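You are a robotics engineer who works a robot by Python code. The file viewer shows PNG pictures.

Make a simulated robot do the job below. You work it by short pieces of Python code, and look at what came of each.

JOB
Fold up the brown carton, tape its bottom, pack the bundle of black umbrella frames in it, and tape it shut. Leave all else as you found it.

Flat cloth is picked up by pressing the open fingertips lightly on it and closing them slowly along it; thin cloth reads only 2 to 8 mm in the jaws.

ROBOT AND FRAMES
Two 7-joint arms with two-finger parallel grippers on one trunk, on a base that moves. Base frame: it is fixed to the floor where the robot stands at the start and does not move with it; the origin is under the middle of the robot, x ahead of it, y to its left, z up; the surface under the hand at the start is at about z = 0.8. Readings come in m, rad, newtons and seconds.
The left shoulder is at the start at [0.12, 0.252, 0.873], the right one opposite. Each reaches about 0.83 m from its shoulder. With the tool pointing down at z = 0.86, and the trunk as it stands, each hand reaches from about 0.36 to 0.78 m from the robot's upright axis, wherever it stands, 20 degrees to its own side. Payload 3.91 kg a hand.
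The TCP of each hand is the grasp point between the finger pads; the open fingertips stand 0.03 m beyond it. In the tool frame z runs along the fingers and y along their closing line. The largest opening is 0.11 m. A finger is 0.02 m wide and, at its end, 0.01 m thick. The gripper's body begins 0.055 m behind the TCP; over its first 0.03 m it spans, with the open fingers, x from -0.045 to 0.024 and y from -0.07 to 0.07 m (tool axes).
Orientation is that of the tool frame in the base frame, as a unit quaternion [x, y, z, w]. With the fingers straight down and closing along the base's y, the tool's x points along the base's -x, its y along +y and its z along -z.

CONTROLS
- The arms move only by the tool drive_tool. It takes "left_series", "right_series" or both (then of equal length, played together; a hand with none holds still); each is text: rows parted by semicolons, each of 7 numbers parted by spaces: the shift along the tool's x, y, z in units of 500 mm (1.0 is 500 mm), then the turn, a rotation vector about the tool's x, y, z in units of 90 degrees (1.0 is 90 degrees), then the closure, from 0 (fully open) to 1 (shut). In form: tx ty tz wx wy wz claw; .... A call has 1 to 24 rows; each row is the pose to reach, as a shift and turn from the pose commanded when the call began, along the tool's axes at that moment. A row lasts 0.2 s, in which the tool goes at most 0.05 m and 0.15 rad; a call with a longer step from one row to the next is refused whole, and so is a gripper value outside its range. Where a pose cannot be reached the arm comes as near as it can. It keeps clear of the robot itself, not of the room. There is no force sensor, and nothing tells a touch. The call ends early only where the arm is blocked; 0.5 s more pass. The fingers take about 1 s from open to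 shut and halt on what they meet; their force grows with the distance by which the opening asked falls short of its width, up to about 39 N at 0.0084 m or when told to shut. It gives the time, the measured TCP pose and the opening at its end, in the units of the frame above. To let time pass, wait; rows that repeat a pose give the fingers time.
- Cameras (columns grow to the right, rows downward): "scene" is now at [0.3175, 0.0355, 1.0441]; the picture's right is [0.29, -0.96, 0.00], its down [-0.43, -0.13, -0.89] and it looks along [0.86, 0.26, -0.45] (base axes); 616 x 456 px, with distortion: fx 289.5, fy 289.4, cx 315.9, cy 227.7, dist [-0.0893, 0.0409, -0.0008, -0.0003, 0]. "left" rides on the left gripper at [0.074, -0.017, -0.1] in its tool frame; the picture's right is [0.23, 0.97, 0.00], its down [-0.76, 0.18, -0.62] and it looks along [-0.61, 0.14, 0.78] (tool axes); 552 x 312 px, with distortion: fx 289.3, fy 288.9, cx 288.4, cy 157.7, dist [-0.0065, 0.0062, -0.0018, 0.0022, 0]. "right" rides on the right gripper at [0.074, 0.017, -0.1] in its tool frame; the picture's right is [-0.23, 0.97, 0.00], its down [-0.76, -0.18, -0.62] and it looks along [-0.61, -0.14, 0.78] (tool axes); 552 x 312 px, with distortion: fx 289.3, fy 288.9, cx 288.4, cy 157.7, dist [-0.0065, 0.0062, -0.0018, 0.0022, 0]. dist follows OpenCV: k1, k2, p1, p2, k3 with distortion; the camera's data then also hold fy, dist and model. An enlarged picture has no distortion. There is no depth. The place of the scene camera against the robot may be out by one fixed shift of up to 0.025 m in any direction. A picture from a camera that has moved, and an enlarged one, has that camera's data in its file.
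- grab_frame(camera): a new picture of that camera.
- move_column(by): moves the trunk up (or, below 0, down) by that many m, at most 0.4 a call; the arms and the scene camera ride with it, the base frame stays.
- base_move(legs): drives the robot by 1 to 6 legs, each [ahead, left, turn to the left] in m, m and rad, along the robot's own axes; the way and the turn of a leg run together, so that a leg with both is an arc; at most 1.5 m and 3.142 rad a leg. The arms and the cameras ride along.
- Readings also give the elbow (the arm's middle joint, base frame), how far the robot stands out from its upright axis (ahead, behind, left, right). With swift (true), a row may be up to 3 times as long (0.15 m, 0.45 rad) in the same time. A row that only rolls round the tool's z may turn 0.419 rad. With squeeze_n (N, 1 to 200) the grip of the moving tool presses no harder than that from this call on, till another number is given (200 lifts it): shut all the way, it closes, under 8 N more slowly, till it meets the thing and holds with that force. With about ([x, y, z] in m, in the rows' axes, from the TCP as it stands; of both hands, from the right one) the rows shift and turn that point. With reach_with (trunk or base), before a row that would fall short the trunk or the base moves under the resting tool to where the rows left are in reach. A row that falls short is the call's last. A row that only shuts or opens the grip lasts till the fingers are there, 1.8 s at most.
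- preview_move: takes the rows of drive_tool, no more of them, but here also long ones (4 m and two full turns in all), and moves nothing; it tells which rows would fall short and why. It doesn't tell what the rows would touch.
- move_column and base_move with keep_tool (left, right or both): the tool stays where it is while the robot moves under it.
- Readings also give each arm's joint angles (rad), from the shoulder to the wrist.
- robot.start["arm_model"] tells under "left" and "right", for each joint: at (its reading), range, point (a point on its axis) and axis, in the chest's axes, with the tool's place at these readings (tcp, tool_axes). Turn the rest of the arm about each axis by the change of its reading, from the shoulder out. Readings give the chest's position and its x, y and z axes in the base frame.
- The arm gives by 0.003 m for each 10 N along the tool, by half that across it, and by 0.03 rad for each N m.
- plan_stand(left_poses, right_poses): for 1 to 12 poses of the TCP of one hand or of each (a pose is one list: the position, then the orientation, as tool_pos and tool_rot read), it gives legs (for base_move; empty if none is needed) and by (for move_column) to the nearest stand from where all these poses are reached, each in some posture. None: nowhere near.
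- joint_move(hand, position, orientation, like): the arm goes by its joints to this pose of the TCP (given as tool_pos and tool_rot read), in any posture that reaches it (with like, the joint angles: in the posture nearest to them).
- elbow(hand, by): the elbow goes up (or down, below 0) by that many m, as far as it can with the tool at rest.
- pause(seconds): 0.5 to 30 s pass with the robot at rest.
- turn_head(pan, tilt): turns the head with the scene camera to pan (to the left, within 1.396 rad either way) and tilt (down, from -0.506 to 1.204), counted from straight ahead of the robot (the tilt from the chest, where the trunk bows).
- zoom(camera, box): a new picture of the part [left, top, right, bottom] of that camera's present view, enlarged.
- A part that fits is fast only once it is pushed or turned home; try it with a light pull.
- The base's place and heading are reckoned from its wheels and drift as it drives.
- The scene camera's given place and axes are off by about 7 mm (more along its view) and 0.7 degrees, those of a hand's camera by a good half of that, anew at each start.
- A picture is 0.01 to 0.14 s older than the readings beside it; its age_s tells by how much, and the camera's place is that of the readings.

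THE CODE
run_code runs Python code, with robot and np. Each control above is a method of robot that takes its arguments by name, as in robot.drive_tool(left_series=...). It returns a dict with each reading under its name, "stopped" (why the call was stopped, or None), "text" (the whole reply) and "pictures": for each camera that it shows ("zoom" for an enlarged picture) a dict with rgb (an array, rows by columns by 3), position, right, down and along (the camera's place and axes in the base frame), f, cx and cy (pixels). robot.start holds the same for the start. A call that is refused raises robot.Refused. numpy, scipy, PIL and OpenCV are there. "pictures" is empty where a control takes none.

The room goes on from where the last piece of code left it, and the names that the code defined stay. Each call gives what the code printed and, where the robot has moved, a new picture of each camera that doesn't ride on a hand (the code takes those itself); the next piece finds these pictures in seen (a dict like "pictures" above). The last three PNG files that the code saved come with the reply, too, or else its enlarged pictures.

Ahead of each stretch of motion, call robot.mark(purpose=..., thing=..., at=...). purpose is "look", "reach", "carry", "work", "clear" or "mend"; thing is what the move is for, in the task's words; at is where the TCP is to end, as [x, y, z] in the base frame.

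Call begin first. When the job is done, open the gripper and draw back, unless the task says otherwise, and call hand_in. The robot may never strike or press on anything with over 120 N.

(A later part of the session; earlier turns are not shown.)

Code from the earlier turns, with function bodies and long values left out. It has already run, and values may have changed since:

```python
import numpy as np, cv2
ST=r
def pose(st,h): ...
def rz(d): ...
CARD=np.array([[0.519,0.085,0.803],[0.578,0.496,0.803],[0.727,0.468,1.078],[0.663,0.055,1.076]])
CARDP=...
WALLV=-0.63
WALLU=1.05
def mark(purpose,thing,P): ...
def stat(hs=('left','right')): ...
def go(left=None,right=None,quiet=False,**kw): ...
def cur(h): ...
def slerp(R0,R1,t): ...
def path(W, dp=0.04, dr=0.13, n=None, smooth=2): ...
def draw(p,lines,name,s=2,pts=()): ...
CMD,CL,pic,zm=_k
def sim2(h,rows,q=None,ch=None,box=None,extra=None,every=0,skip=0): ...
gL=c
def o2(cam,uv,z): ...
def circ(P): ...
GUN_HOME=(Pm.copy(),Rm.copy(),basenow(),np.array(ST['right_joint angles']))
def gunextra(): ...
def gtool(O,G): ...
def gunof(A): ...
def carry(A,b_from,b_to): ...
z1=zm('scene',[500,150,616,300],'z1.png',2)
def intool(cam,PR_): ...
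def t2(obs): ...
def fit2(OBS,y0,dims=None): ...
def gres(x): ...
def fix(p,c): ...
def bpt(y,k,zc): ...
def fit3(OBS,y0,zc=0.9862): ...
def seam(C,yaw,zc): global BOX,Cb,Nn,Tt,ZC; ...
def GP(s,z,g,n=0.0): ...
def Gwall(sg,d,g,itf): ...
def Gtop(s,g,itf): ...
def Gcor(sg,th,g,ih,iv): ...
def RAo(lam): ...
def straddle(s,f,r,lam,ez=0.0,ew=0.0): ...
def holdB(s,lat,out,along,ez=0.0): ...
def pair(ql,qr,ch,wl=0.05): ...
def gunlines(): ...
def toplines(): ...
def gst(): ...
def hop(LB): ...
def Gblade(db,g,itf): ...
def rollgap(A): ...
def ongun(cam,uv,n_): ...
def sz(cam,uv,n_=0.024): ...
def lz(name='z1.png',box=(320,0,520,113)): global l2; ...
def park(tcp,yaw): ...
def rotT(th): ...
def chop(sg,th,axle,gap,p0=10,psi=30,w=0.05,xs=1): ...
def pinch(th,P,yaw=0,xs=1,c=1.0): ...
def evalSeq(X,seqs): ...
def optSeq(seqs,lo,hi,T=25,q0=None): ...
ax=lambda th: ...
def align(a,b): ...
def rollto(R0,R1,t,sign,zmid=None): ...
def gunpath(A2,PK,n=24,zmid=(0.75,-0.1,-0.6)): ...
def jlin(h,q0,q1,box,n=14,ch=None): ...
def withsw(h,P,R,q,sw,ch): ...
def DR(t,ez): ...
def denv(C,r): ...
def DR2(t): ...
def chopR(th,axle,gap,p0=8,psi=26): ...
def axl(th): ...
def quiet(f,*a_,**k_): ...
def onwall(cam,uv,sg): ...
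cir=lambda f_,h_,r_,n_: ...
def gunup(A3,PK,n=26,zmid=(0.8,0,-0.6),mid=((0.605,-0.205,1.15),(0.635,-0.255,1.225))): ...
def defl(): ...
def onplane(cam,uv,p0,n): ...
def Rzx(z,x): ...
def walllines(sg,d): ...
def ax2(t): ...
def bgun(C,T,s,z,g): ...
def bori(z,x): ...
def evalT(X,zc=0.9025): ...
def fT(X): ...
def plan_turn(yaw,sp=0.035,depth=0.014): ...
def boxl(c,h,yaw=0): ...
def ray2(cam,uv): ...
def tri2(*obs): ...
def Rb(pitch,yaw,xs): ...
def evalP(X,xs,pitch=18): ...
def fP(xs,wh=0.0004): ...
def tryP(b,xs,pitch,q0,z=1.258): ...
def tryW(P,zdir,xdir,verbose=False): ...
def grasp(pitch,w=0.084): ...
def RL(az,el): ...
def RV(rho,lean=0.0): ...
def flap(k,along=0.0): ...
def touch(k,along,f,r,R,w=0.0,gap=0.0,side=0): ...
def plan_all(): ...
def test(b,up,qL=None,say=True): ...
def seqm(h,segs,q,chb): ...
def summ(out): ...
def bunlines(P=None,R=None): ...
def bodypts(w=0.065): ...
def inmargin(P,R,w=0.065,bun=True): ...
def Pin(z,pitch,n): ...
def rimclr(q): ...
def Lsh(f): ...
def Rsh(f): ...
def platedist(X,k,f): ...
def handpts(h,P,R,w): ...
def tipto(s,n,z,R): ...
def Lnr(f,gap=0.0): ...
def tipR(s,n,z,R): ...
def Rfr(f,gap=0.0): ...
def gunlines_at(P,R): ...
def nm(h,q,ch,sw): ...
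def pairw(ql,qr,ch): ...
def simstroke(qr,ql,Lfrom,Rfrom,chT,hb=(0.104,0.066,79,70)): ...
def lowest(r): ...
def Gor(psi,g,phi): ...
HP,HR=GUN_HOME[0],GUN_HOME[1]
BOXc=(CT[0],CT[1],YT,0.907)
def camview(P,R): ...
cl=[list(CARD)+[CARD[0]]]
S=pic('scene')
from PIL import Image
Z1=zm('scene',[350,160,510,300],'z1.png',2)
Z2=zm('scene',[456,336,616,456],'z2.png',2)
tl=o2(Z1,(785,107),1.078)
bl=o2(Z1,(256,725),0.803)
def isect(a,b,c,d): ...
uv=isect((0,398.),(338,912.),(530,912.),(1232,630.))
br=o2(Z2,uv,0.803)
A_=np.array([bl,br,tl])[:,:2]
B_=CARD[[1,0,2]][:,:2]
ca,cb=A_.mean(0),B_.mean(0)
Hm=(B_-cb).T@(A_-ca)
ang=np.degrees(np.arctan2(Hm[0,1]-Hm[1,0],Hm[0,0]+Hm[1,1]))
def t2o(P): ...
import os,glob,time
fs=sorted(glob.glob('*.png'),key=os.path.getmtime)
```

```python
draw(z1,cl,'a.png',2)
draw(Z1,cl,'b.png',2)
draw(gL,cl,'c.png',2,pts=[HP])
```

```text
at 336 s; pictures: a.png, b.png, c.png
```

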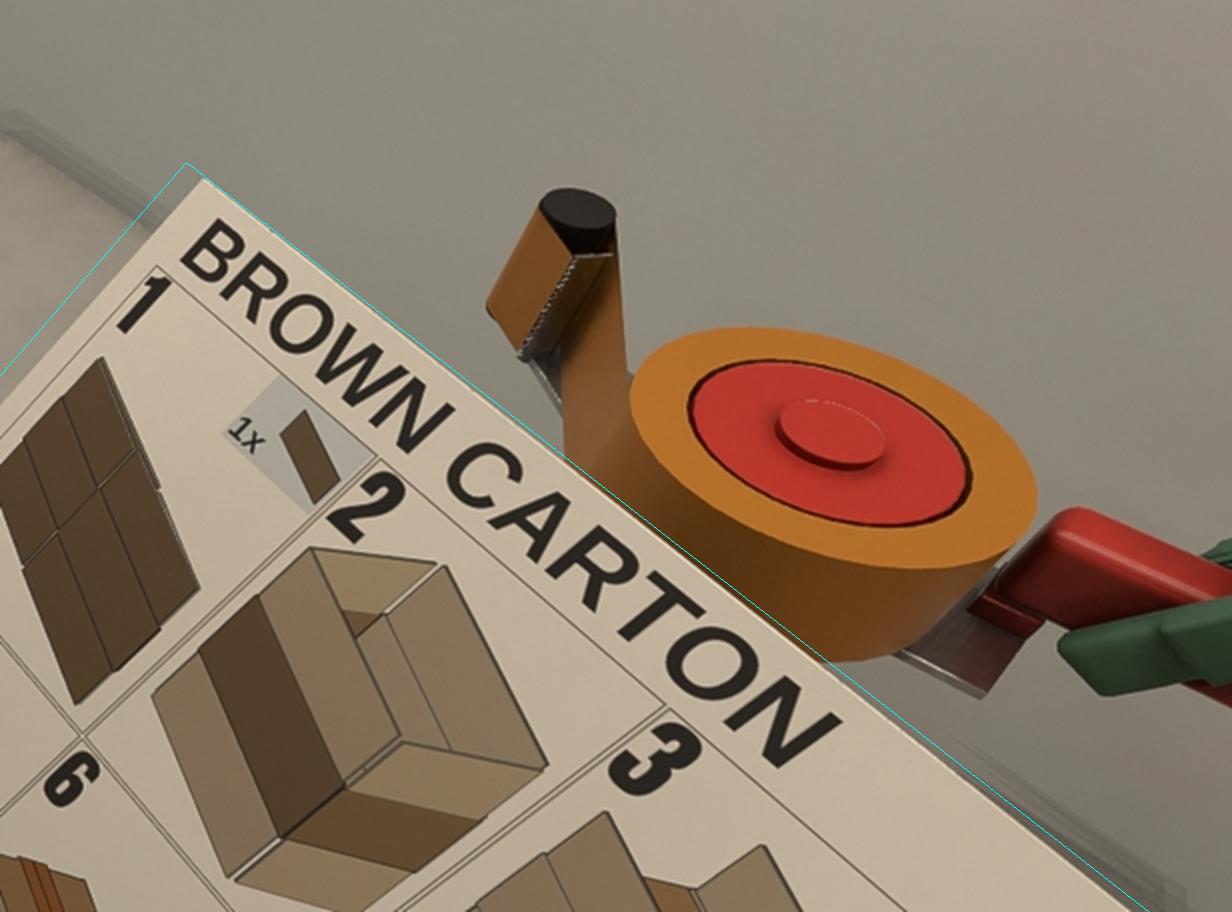

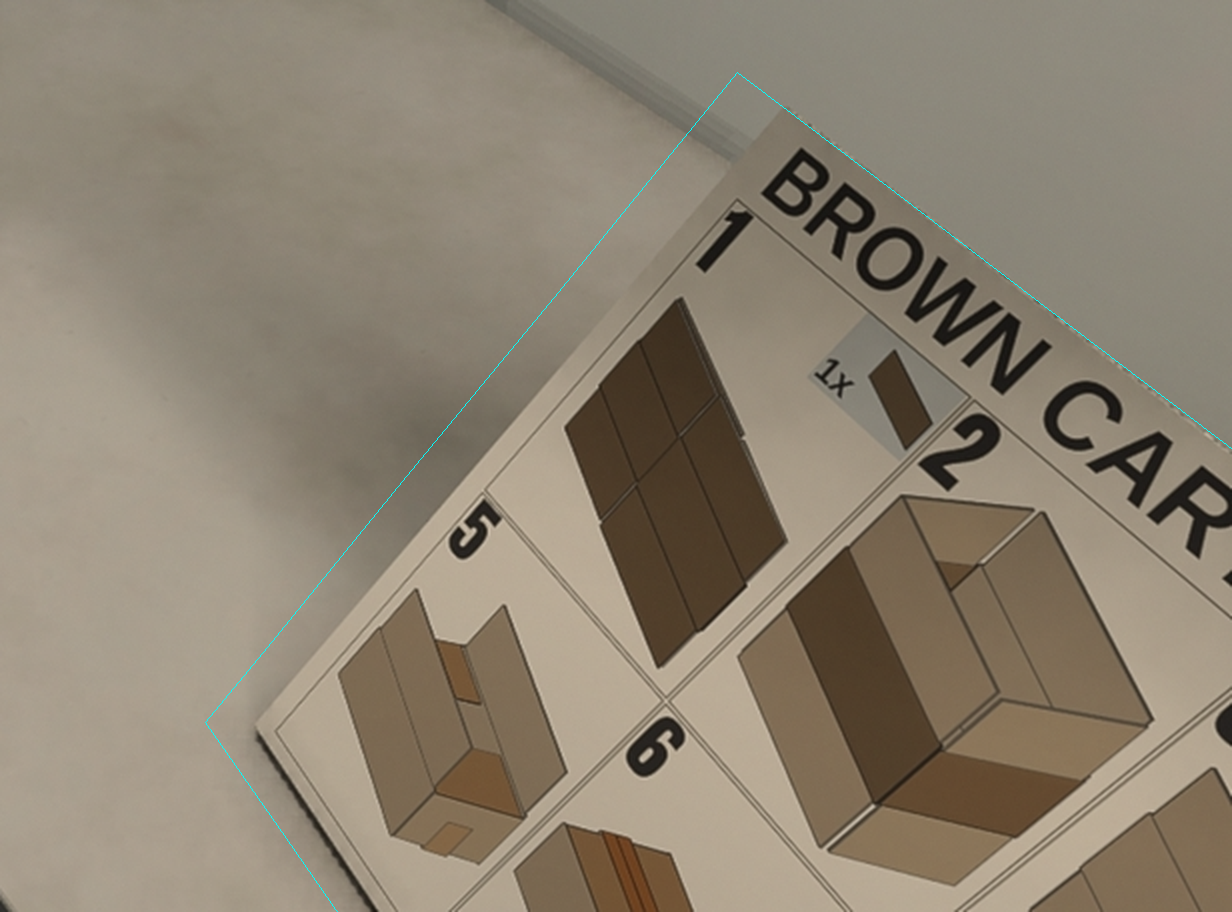

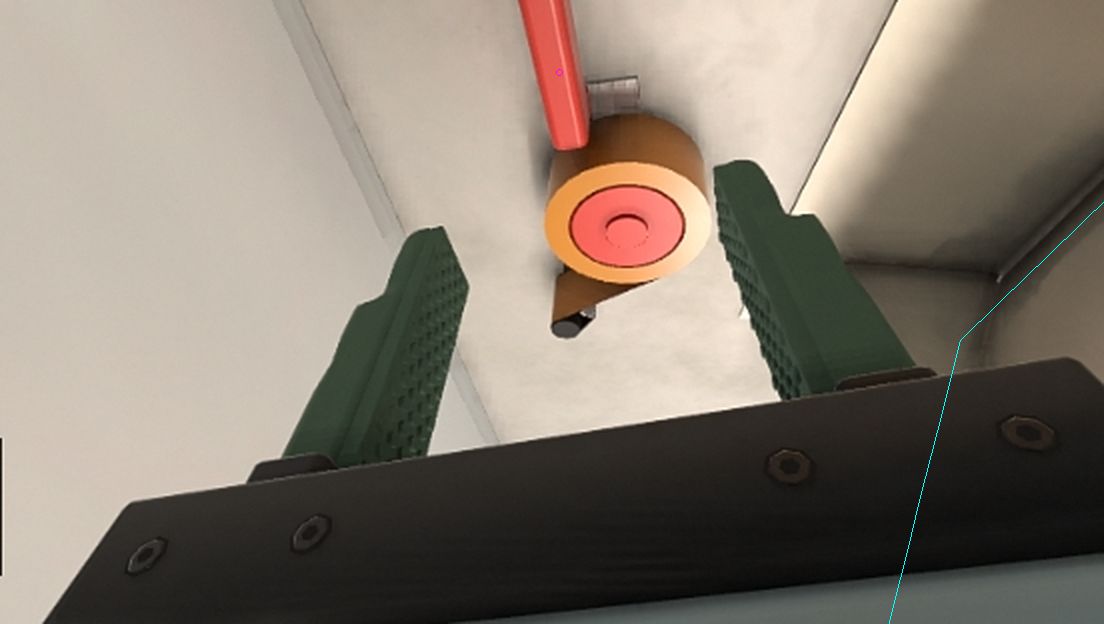

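```python
nrm=np.cross(CARD[1]-CARD[0],CARD[3]-CARD[0]); nrm/=np.linalg.norm(nrm)
def oncard(cam,uv):
    p,d=ray2(cam,uv); t=(CARD[0]-p)@nrm/(d@nrm); return p+t*d
prs=[((203,180),(785,107)),((157,265),(738,200)),((377,455),(973,397)),((82,737),(666,700)),((548,765),(1152,720)),((237,882),(829,850))]
Pa=np.array([oncard(z1,a) for a,b in prs]); Pb=np.array([o2(Z1,b,p[2]) for (a,b),p in zip(prs,Pa)])
print((Pb-Pa).round(4))
ca,cb=Pb[:,:2].mean(0),Pa[:,:2].mean(0); Hm=(Pa[:,:2]-cb).T@(Pb[:,:2]-ca); ang=np.degrees(np.arctan2(Hm[0,1]-Hm[1,0],Hm[0,0]+Hm[1,1])); print(ca-cb,ang)
print('wall/table line then',[o2(z1,p,0.8).round(3) for p in [(0,135),(135,238)]],' now',[o2(Z1,p,0.8).round(3) for p in [(487,0),(730,158)]])
ang=-1.2
HP2=t2o(HP); HR2=rz(ang)@GUN_HOME[1]; print(HP2)
print(np.abs(HR-GUN_HOME[1]).max())
```

```text
[[ 0.0006 -0.0106  0.    ]
 [-0.0002 -0.0112  0.    ]
 [-0.0001 -0.0112  0.    ]
 [ 0.0002 -0.0099 -0.    ]
 [-0.0011 -0.0104  0.    ]
 [-0.0007 -0.0097  0.    ]]
[-0.0002 -0.0105] -0.473816583055084
wall/table line then [array([1.061, 0.759, 0.8  ]), array([1.05 , 0.644, 0.8  ])]  now [array([1.071, 0.823, 0.8  ]), array([1.068, 0.637, 0.8  ])]
[0.908  0.1672 0.8361]
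0.0
at 336 s; pictures: none, as the robot has not moved
```

```python
HP2=np.array([0.911,0.168,0.8361]); HR2=rz(-0.8)@HR
O_,G_=gunof((HP2,HR2,1)); print(O_,'\n',G_)
Zg=zm('scene',[380,0,580,110])
draw(Zg,gunlines(),'a.png',2)
W=[cur('right'),(np.array([0.89,0.24,1.23]),slerp(cur('right')[1],HR2,0.6),1),(HP2+[0,0,0.15],HR2,1),(HP2+[0,0,0.02],HR2,1)]
rows=path(W)
print(len(rows))
CARD0=CARD.copy(); CARDP0=CARDP.copy()
CARDP=CARDP0+[0.004,-0.017,0]
r=sim2('right',rows,box=BOXc,extra=gunextra(),every=2)
```

```text
[0.9374 0.3742 0.8291] 
 [[ 0.9999  0.0119 -0.0061]
 [ 0.0119 -0.9999  0.01  ]
 [ 0.0059  0.0101  0.9999]]
16
0 [ 1.68  0.89 -1.05  1.57  1.13 -1.31 -0.64] sw 68 [0.13  0.206 0.394 0.326 0.344 0.702] e 0.0000
2 [ 1.63  1.03 -1.01  1.57  1.28 -1.34 -0.65] sw 67 [0.123 0.177 0.387 0.311 0.373 0.665] e 0.0000
4 [ 1.56  1.16 -0.98  1.53  1.42 -1.36 -0.68] sw 68 [0.121 0.145 0.363 0.292 0.396 0.648] e 0.0000
6 [ 1.46  1.27 -0.99  1.48  1.55 -1.33 -0.71] sw 72 [0.115 0.109 0.318 0.276 0.407 0.677] e 0.0000
8 [ 1.33  1.33 -1.02  1.43  1.65 -1.24 -0.74] sw 79 [0.108 0.088 0.252 0.262 0.413 0.771] e 0.0000
10 [ 1.2   1.34 -1.07  1.35  1.74 -1.13 -0.79] sw 86 [0.121 0.076 0.18  0.248 0.417 0.881] e 0.0000
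12 [ 1.08  1.29 -1.11  1.23  1.83 -1.03 -0.88] sw 92 [0.121 0.067 0.106 0.228 0.421 0.98 ] e 0.0000
14 [ 0.98  1.19 -1.14  1.08  1.9  -0.93 -1.01] sw 96 [0.094 0.065 0.03  0.2   0.417 0.967] e 0.0000
right n 16 [card wall table box self joint] [ 0.08   0.065 -0.008  0.185  0.344  0.648] err 0.0001 end q [ 0.93  1.12 -1.13  0.97  1.93 -0.89 -1.1 ] sw 96
at 336 s; pictures: a.png
```

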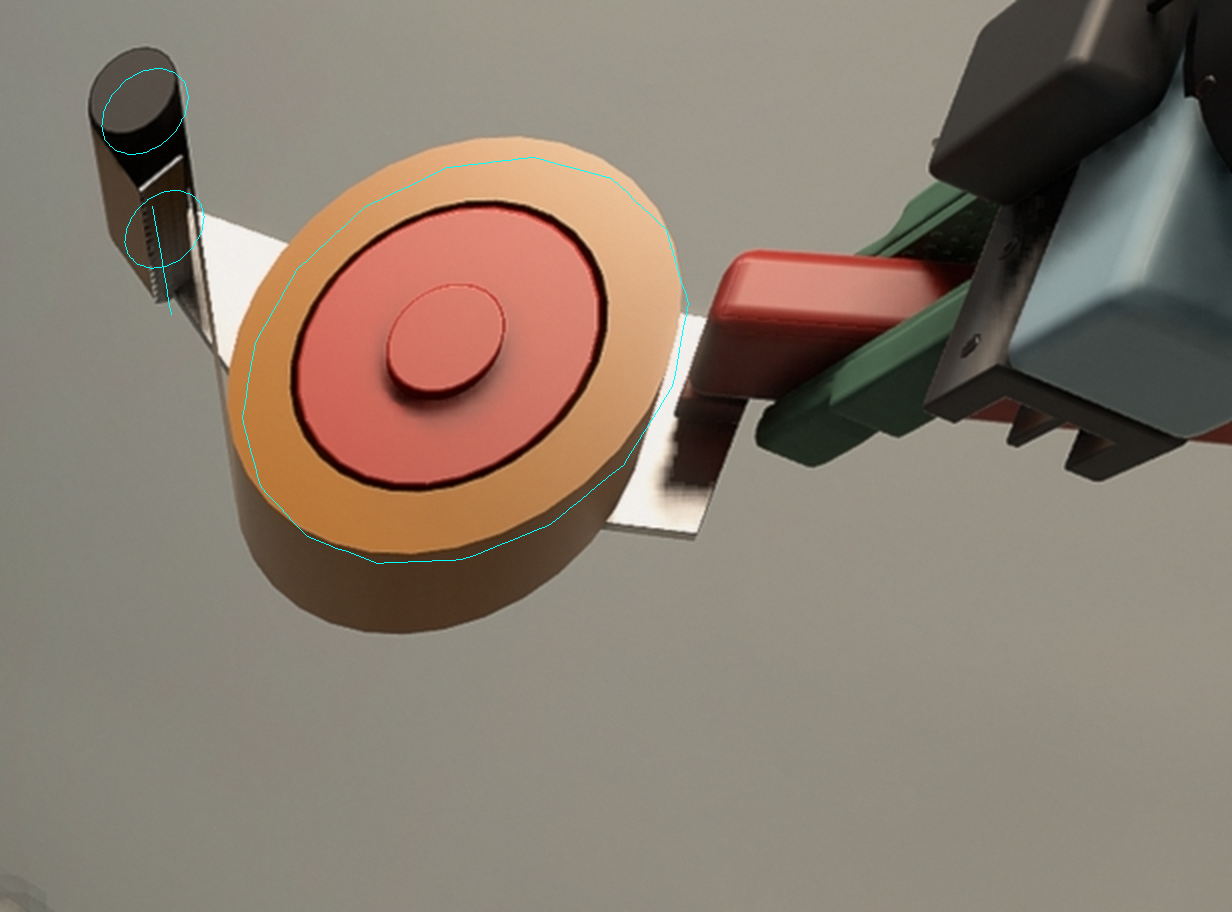

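```python
mark('carry','tape gun',HP2)
go(right=rows)
stat(('right',))
Rr=pic('right','r.png')
print(gunof(pose(ST,'right')))
```

```text
right P [0.9111 0.1681 0.8553] err mm [ 0.1  0.1 -0.8] deg [-0.2 -0.1  0.2] w 0.0218 q [ 0.93  1.11 -1.13  0.96  1.93 -0.89 -1.1 ] sw 96 clr [0.057 0.056 0.089 0.925]
t 340.1 chest [0.1613 0.0968 1.2605] out [0.506, 0.28, 0.577, 0.685]
right P [0.9111 0.1681 0.8553] err mm [ 0.1  0.1 -0.8] deg [-0.2 -0.1  0.2] w 0.0218 q [ 0.93  1.11 -1.13  0.96  1.93 -0.89 -1.1 ] sw 96 clr [0.057 0.056 0.089 0.925]
t 340.1 chest [0.1613 0.0968 1.2605] out [0.506, 0.28, 0.577, 0.685]
(array([0.937 , 0.3744, 0.8477]), array([[ 0.9999,  0.0146, -0.0073],
       [ 0.0147, -0.9998,  0.0127],
       [ 0.0071,  0.0128,  0.9999]]))
at 340 s; pictures: scene, r.png
```

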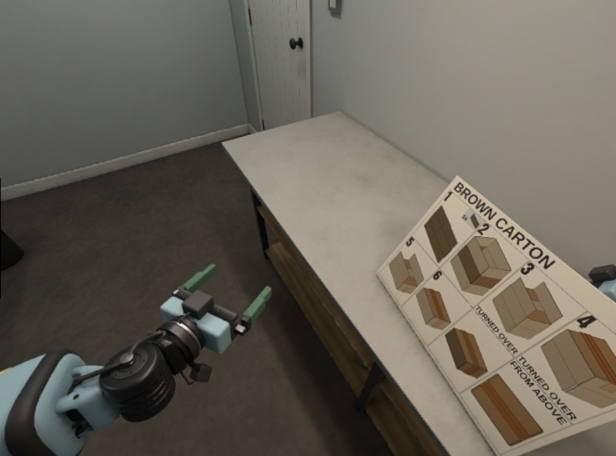

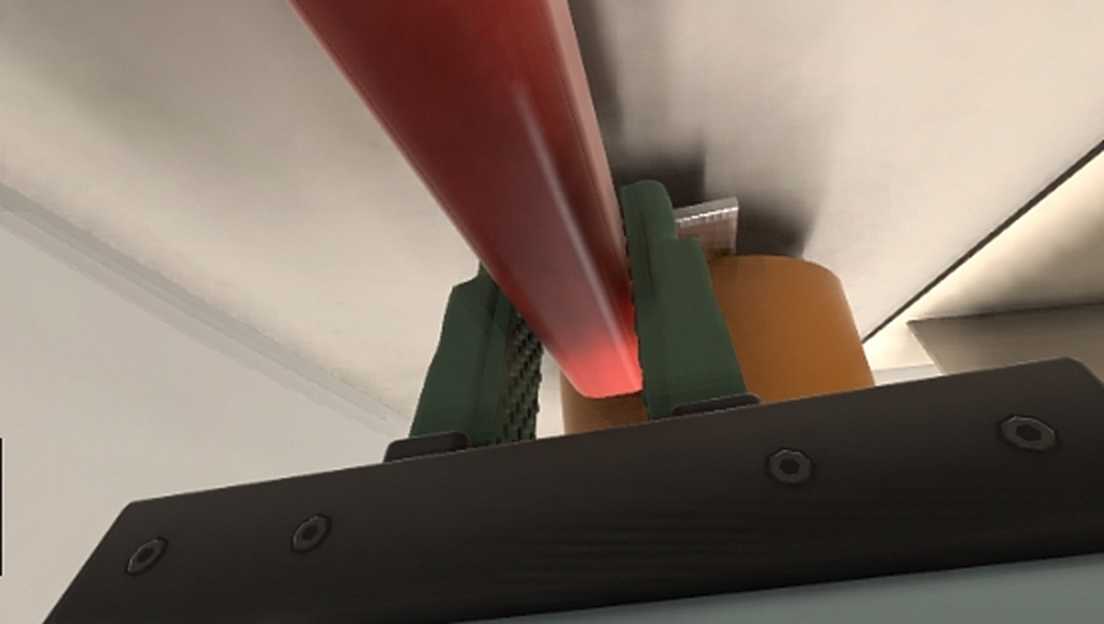

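```python
mark('carry','tape gun',HP2)
go(right=[(HP2+[0,0,z],HR2,1.0) for z in (0.011,0.005,0.002,0.0)])
stat(('right',))
Rr=pic('right','r.png')
print(gunof(pose(ST,'right')))
```

```text
right P [0.9105 0.1671 0.8365] err mm [-0.5 -0.9  0.4] deg [-0.1 -0.   0.2] w 0.0218 q [ 0.9   1.07 -1.12  0.9   1.94 -0.88 -1.15] sw 96 clr [0.046 0.058 0.068 0.866]
t 341.1 chest [0.1613 0.0969 1.2605] out [0.505, 0.28, 0.577, 0.684]
right P [0.9105 0.1671 0.8365] err mm [-0.5 -0.9  0.4] deg [-0.1 -0.   0.2] w 0.0218 q [ 0.9   1.07 -1.12  0.9   1.94 -0.88 -1.15] sw 96 clr [0.046 0.058 0.068 0.866]
t 341.1 chest [0.1613 0.0969 1.2605] out [0.505, 0.28, 0.577, 0.684]
(array([0.9363, 0.3734, 0.8293]), array([[ 0.9999,  0.0148, -0.0063],
       [ 0.0149, -0.9998,  0.0111],
       [ 0.0061,  0.0112,  0.9999]]))
at 341 s; pictures: scene, r.png
```

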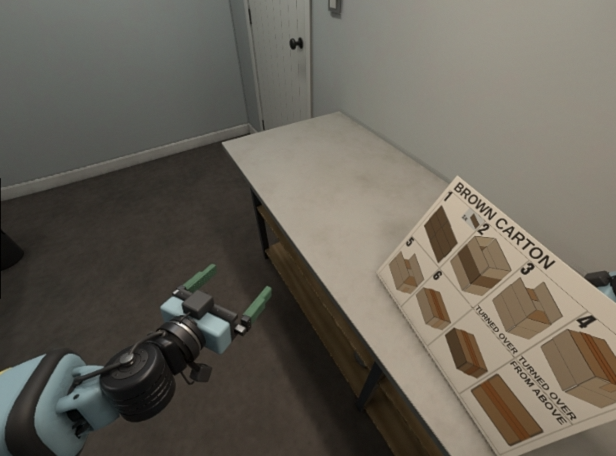

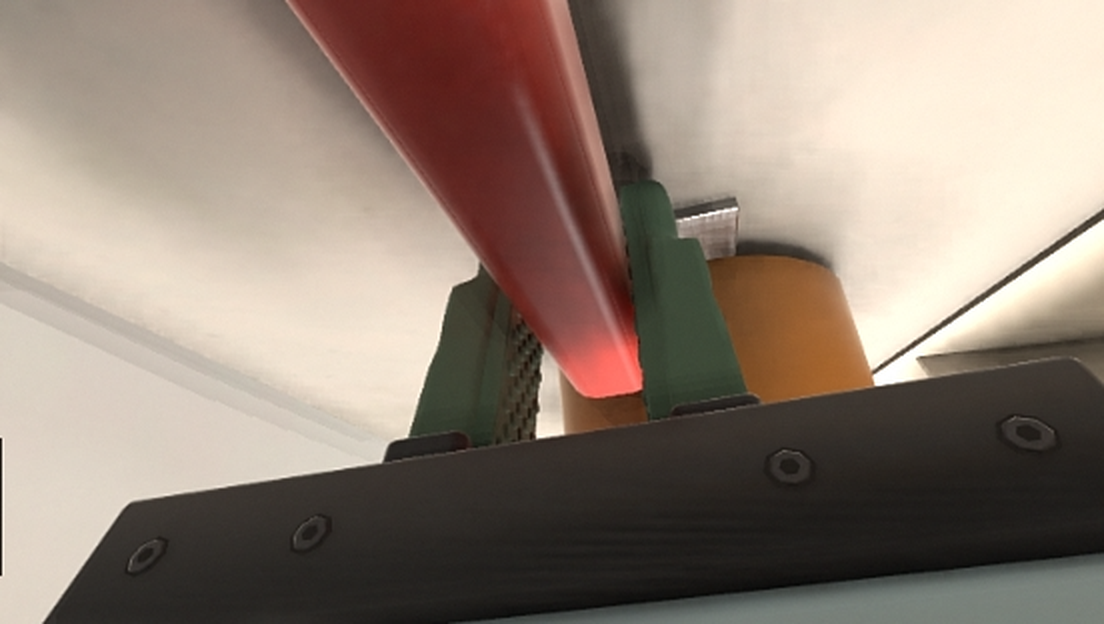

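```python
ax=HR2[:,2]
rows=[(HP2,HR2,0.45)]+path([(HP2,HR2,0.45),(HP2-0.08*ax,HR2,0.45),(np.array([0.895,0.085,1.04]),HR2,0.2),(np.array([0.83,0.03,1.2]),HR2,0.0)])
print(len(rows))
r=sim2('right',rows,box=BOXc,every=1)
```

```text
12
0 [ 0.9   1.07 -1.12  0.89  1.94 -0.88 -1.15] sw 96 [0.068 0.065 0.004 0.176 0.408 0.859] e 0.0000
1 [ 0.91  1.18 -1.12  1.02  1.94 -0.9  -1.1 ] sw 98 [0.092 0.065 0.037 0.19  0.415 0.918] e 0.0001
2 [ 0.92  1.27 -1.11  1.13  1.95 -0.92 -1.06] sw 99 [0.112 0.065 0.07  0.207 0.421 0.912] e 0.0000
3 [ 0.93  1.36 -1.1   1.22  1.96 -0.95 -1.01] sw 99 [0.131 0.068 0.103 0.226 0.425 0.907] e 0.0000
4 [ 0.95  1.44 -1.09  1.31  1.96 -0.99 -0.98] sw 99 [0.146 0.072 0.138 0.245 0.425 0.9  ] e 0.0000
5 [ 0.98  1.51 -1.07  1.38  1.97 -1.03 -0.94] sw 99 [0.16  0.077 0.172 0.262 0.424 0.891] e 0.0000
6 [ 1.    1.59 -1.04  1.45  1.98 -1.08 -0.91] sw 98 [0.158 0.085 0.205 0.279 0.422 0.879] e 0.0000
7 [ 1.03  1.65 -1.02  1.52  2.   -1.12 -0.88] sw 97 [0.159 0.095 0.239 0.295 0.419 0.863] e 0.0000
8 [ 1.05  1.72 -0.99  1.58  2.02 -1.18 -0.85] sw 96 [0.165 0.107 0.271 0.307 0.416 0.832] e 0.0000
9 [ 1.08  1.78 -0.95  1.63  2.04 -1.23 -0.82] sw 94 [0.168 0.12  0.304 0.312 0.412 0.776] e 0.0000
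10 [ 1.11  1.84 -0.91  1.67  2.07 -1.29 -0.8 ] sw 92 [0.176 0.133 0.336 0.314 0.409 0.713] e 0.0000
11 [ 1.13  1.88 -0.85  1.7   2.09 -1.36 -0.77] sw 90 [0.186 0.146 0.368 0.316 0.406 0.642] e 0.0000
right n 12 [card wall table box self joint] [0.068 0.065 0.004 0.176 0.406 0.642] err 0.0001 end q [ 1.13  1.88 -0.85  1.7   2.09 -1.36 -0.77] sw 90
at 341 s; pictures: none, as the robot has not moved
```

```python
mark('clear','tape gun',np.array([0.83,0.03,1.2]))
go(right=rows)
stat()
Rr=pic('right')
Og,Gg=gunof((HP2,HR2,1))
draw(Rr,[list(CARD+[0.004,-0.017,0])+[CARD[0]+[0.004,-0.017,0]]],'r.png',2,pts=[HP2,Og+[0,0,0.0255]])
```

```text
right P [0.8295 0.0287 1.2012] err mm [-0.5 -1.3  1.2] deg [ 0.1 -0.2 -0.1] w 0.1099 q [ 1.13  1.9  -0.85  1.7   2.1  -1.36 -0.78] sw 91 clr [0.204 0.138 0.413 0.651]
t 344.8 chest [0.1632 0.0991 1.2587] out [0.438, 0.28, 0.578, 0.698]
left P [0.261  0.5179 0.9688] err mm [-0.8 -0.3 -0.2] deg [ 0.1 -0.2  0.1] w 0.1096 q [ 0.42  0.94 -1.08  2.3  -0.6  -0.84  1.38] sw 69 clr [0.368 0.794 0.265 0.214]
right P [0.8295 0.0287 1.2012] err mm [-0.5 -1.3  1.2] deg [ 0.1 -0.2 -0.1] w 0.1099 q [ 1.13  1.9  -0.85  1.7   2.1  -1.36 -0.78] sw 91 clr [0.204 0.138 0.413 0.651]
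t 344.8 chest [0.1632 0.0991 1.2587] out [0.438, 0.28, 0.578, 0.698]
at 345 s; pictures: scene, r.png
```

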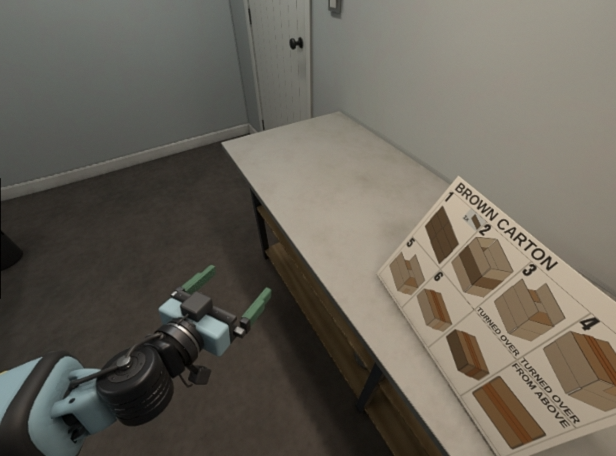

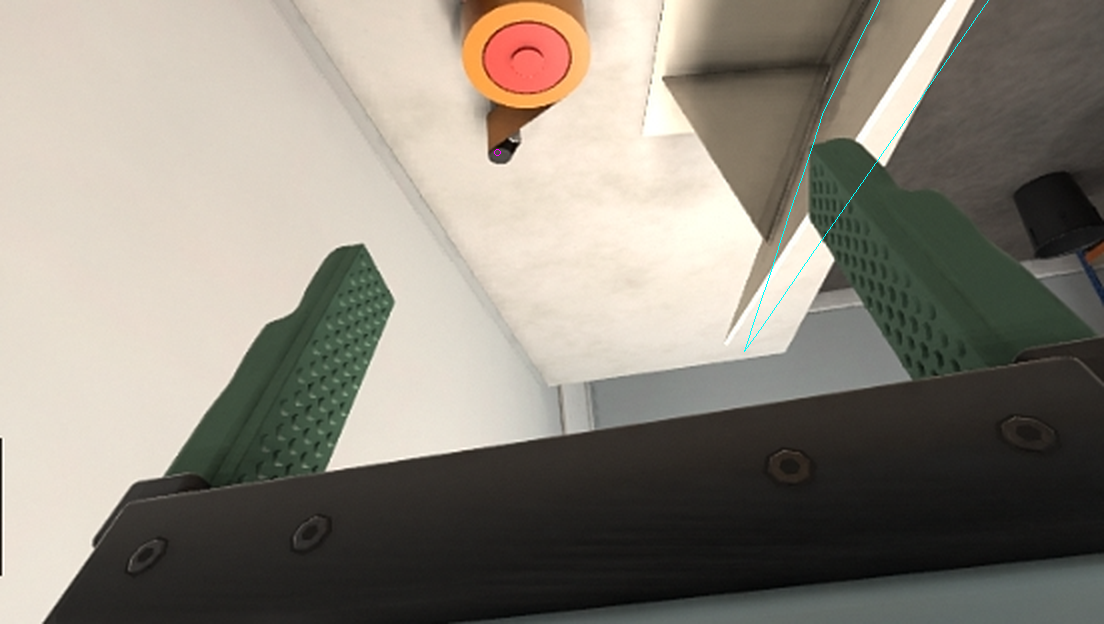

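```python
print('then roll',o2(gL,(627,228),0.857),'roller',o2(gL,(567,327),0.855),'foot',o2(gL,(895,0),0.803),o2(gL,(790,212),0.803),'foot corner~',o2(gL,(741,318),0.803),'rib',o2(gL,(843,259),0.803))
print('now  roll',o2(Rr,(527,57),0.857),'roller',o2(Rr,(501,155),0.855),'foot',o2(Rr,(663,0),0.803),'foot corner',o2(Rr,(643,134),0.803),'rib',o2(Rr,(663,77),0.803))
mark('look','brown carton',cur('right')[0])
res=robot.turn_head(pan=-1.39,tilt=0.8)
print(res['stopped'])
S=pic('scene','s.png')
```

```text
then roll [0.8794 0.2795 0.857 ] roller [0.931  0.3896 0.855 ] foot [0.7372 0.1754 0.803 ] [0.7625 0.3233 0.803 ] foot corner~ [0.7816 0.4532 0.803 ] rib [0.7121 0.3767 0.803 ]
now  roll [0.8786 0.2665 0.857 ] roller [0.9346 0.3797 0.855 ] foot [0.7573 0.2858 0.803 ] foot corner [0.7857 0.4521 0.803 ] rib [0.7602 0.3736 0.803 ]
None
at 347 s; pictures: scene, s.png
```

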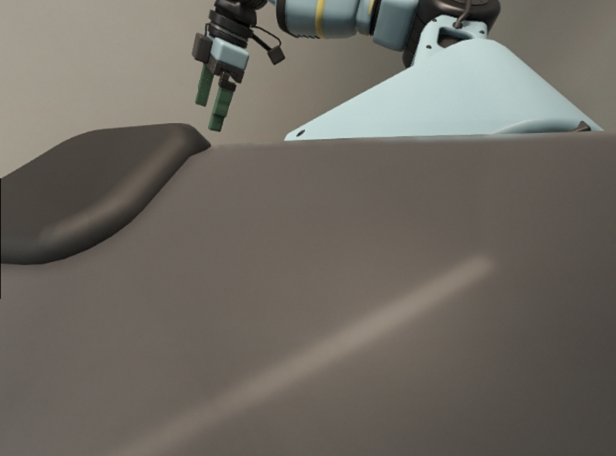

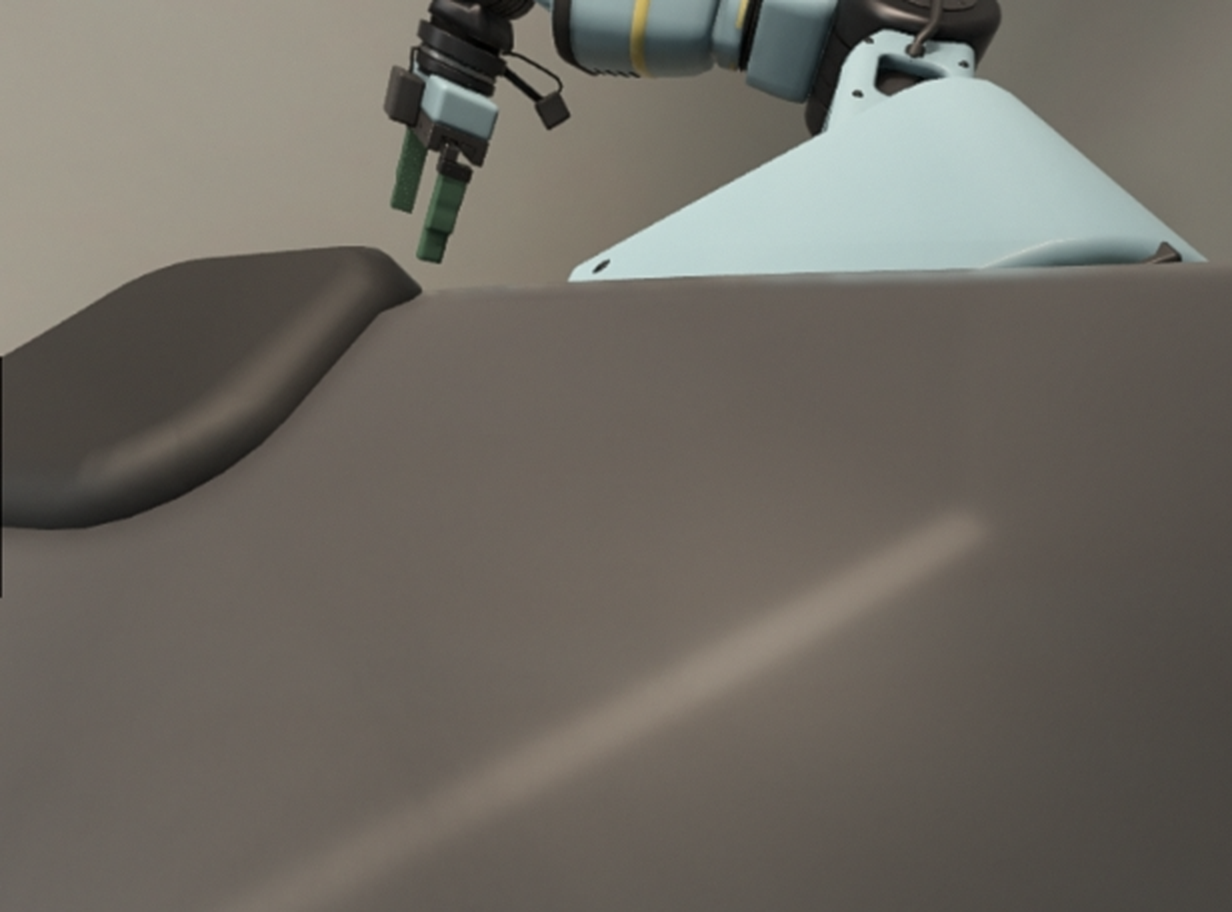

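```python
Lf=pic('left','left.png')
print(Lf['position'],Lf['along'])
stat()
```

```text
[0.1864 0.4502 0.9306] [0.6777 0.6208 0.3943]
left P [0.261  0.5179 0.9688] err mm [-0.8 -0.3 -0.2] deg [ 0.1 -0.2  0.1] w 0.1096 q [ 0.42  0.94 -1.08  2.3  -0.6  -0.84  1.38] sw 69 clr [0.368 0.794 0.265 0.214]
right P [0.8295 0.0287 1.2012] err mm [-0.5 -1.3  1.2] deg [ 0.1 -0.2 -0.1] w 0.1099 q [ 1.13  1.9  -0.85  1.7   2.1  -1.36 -0.78] sw 91 clr [0.204 0.138 0.413 0.651]
t 344.8 chest [0.1632 0.0991 1.2587] out [0.438, 0.28, 0.578, 0.698]
at 347 s; pictures: left.png
```

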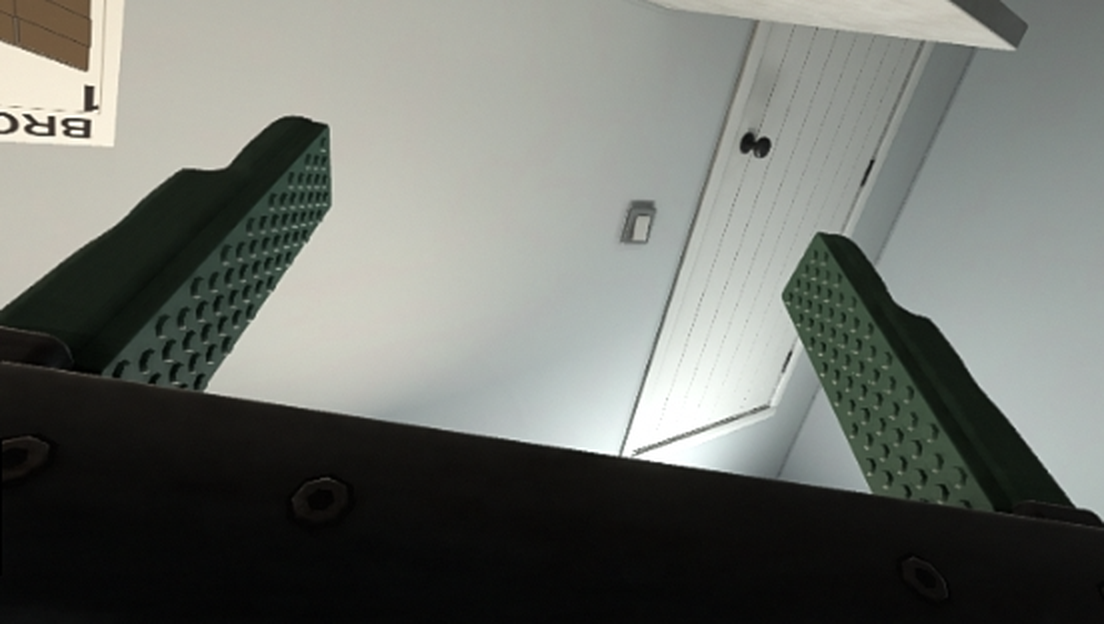

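Request:
hand_in()

```text
Handed in.
```

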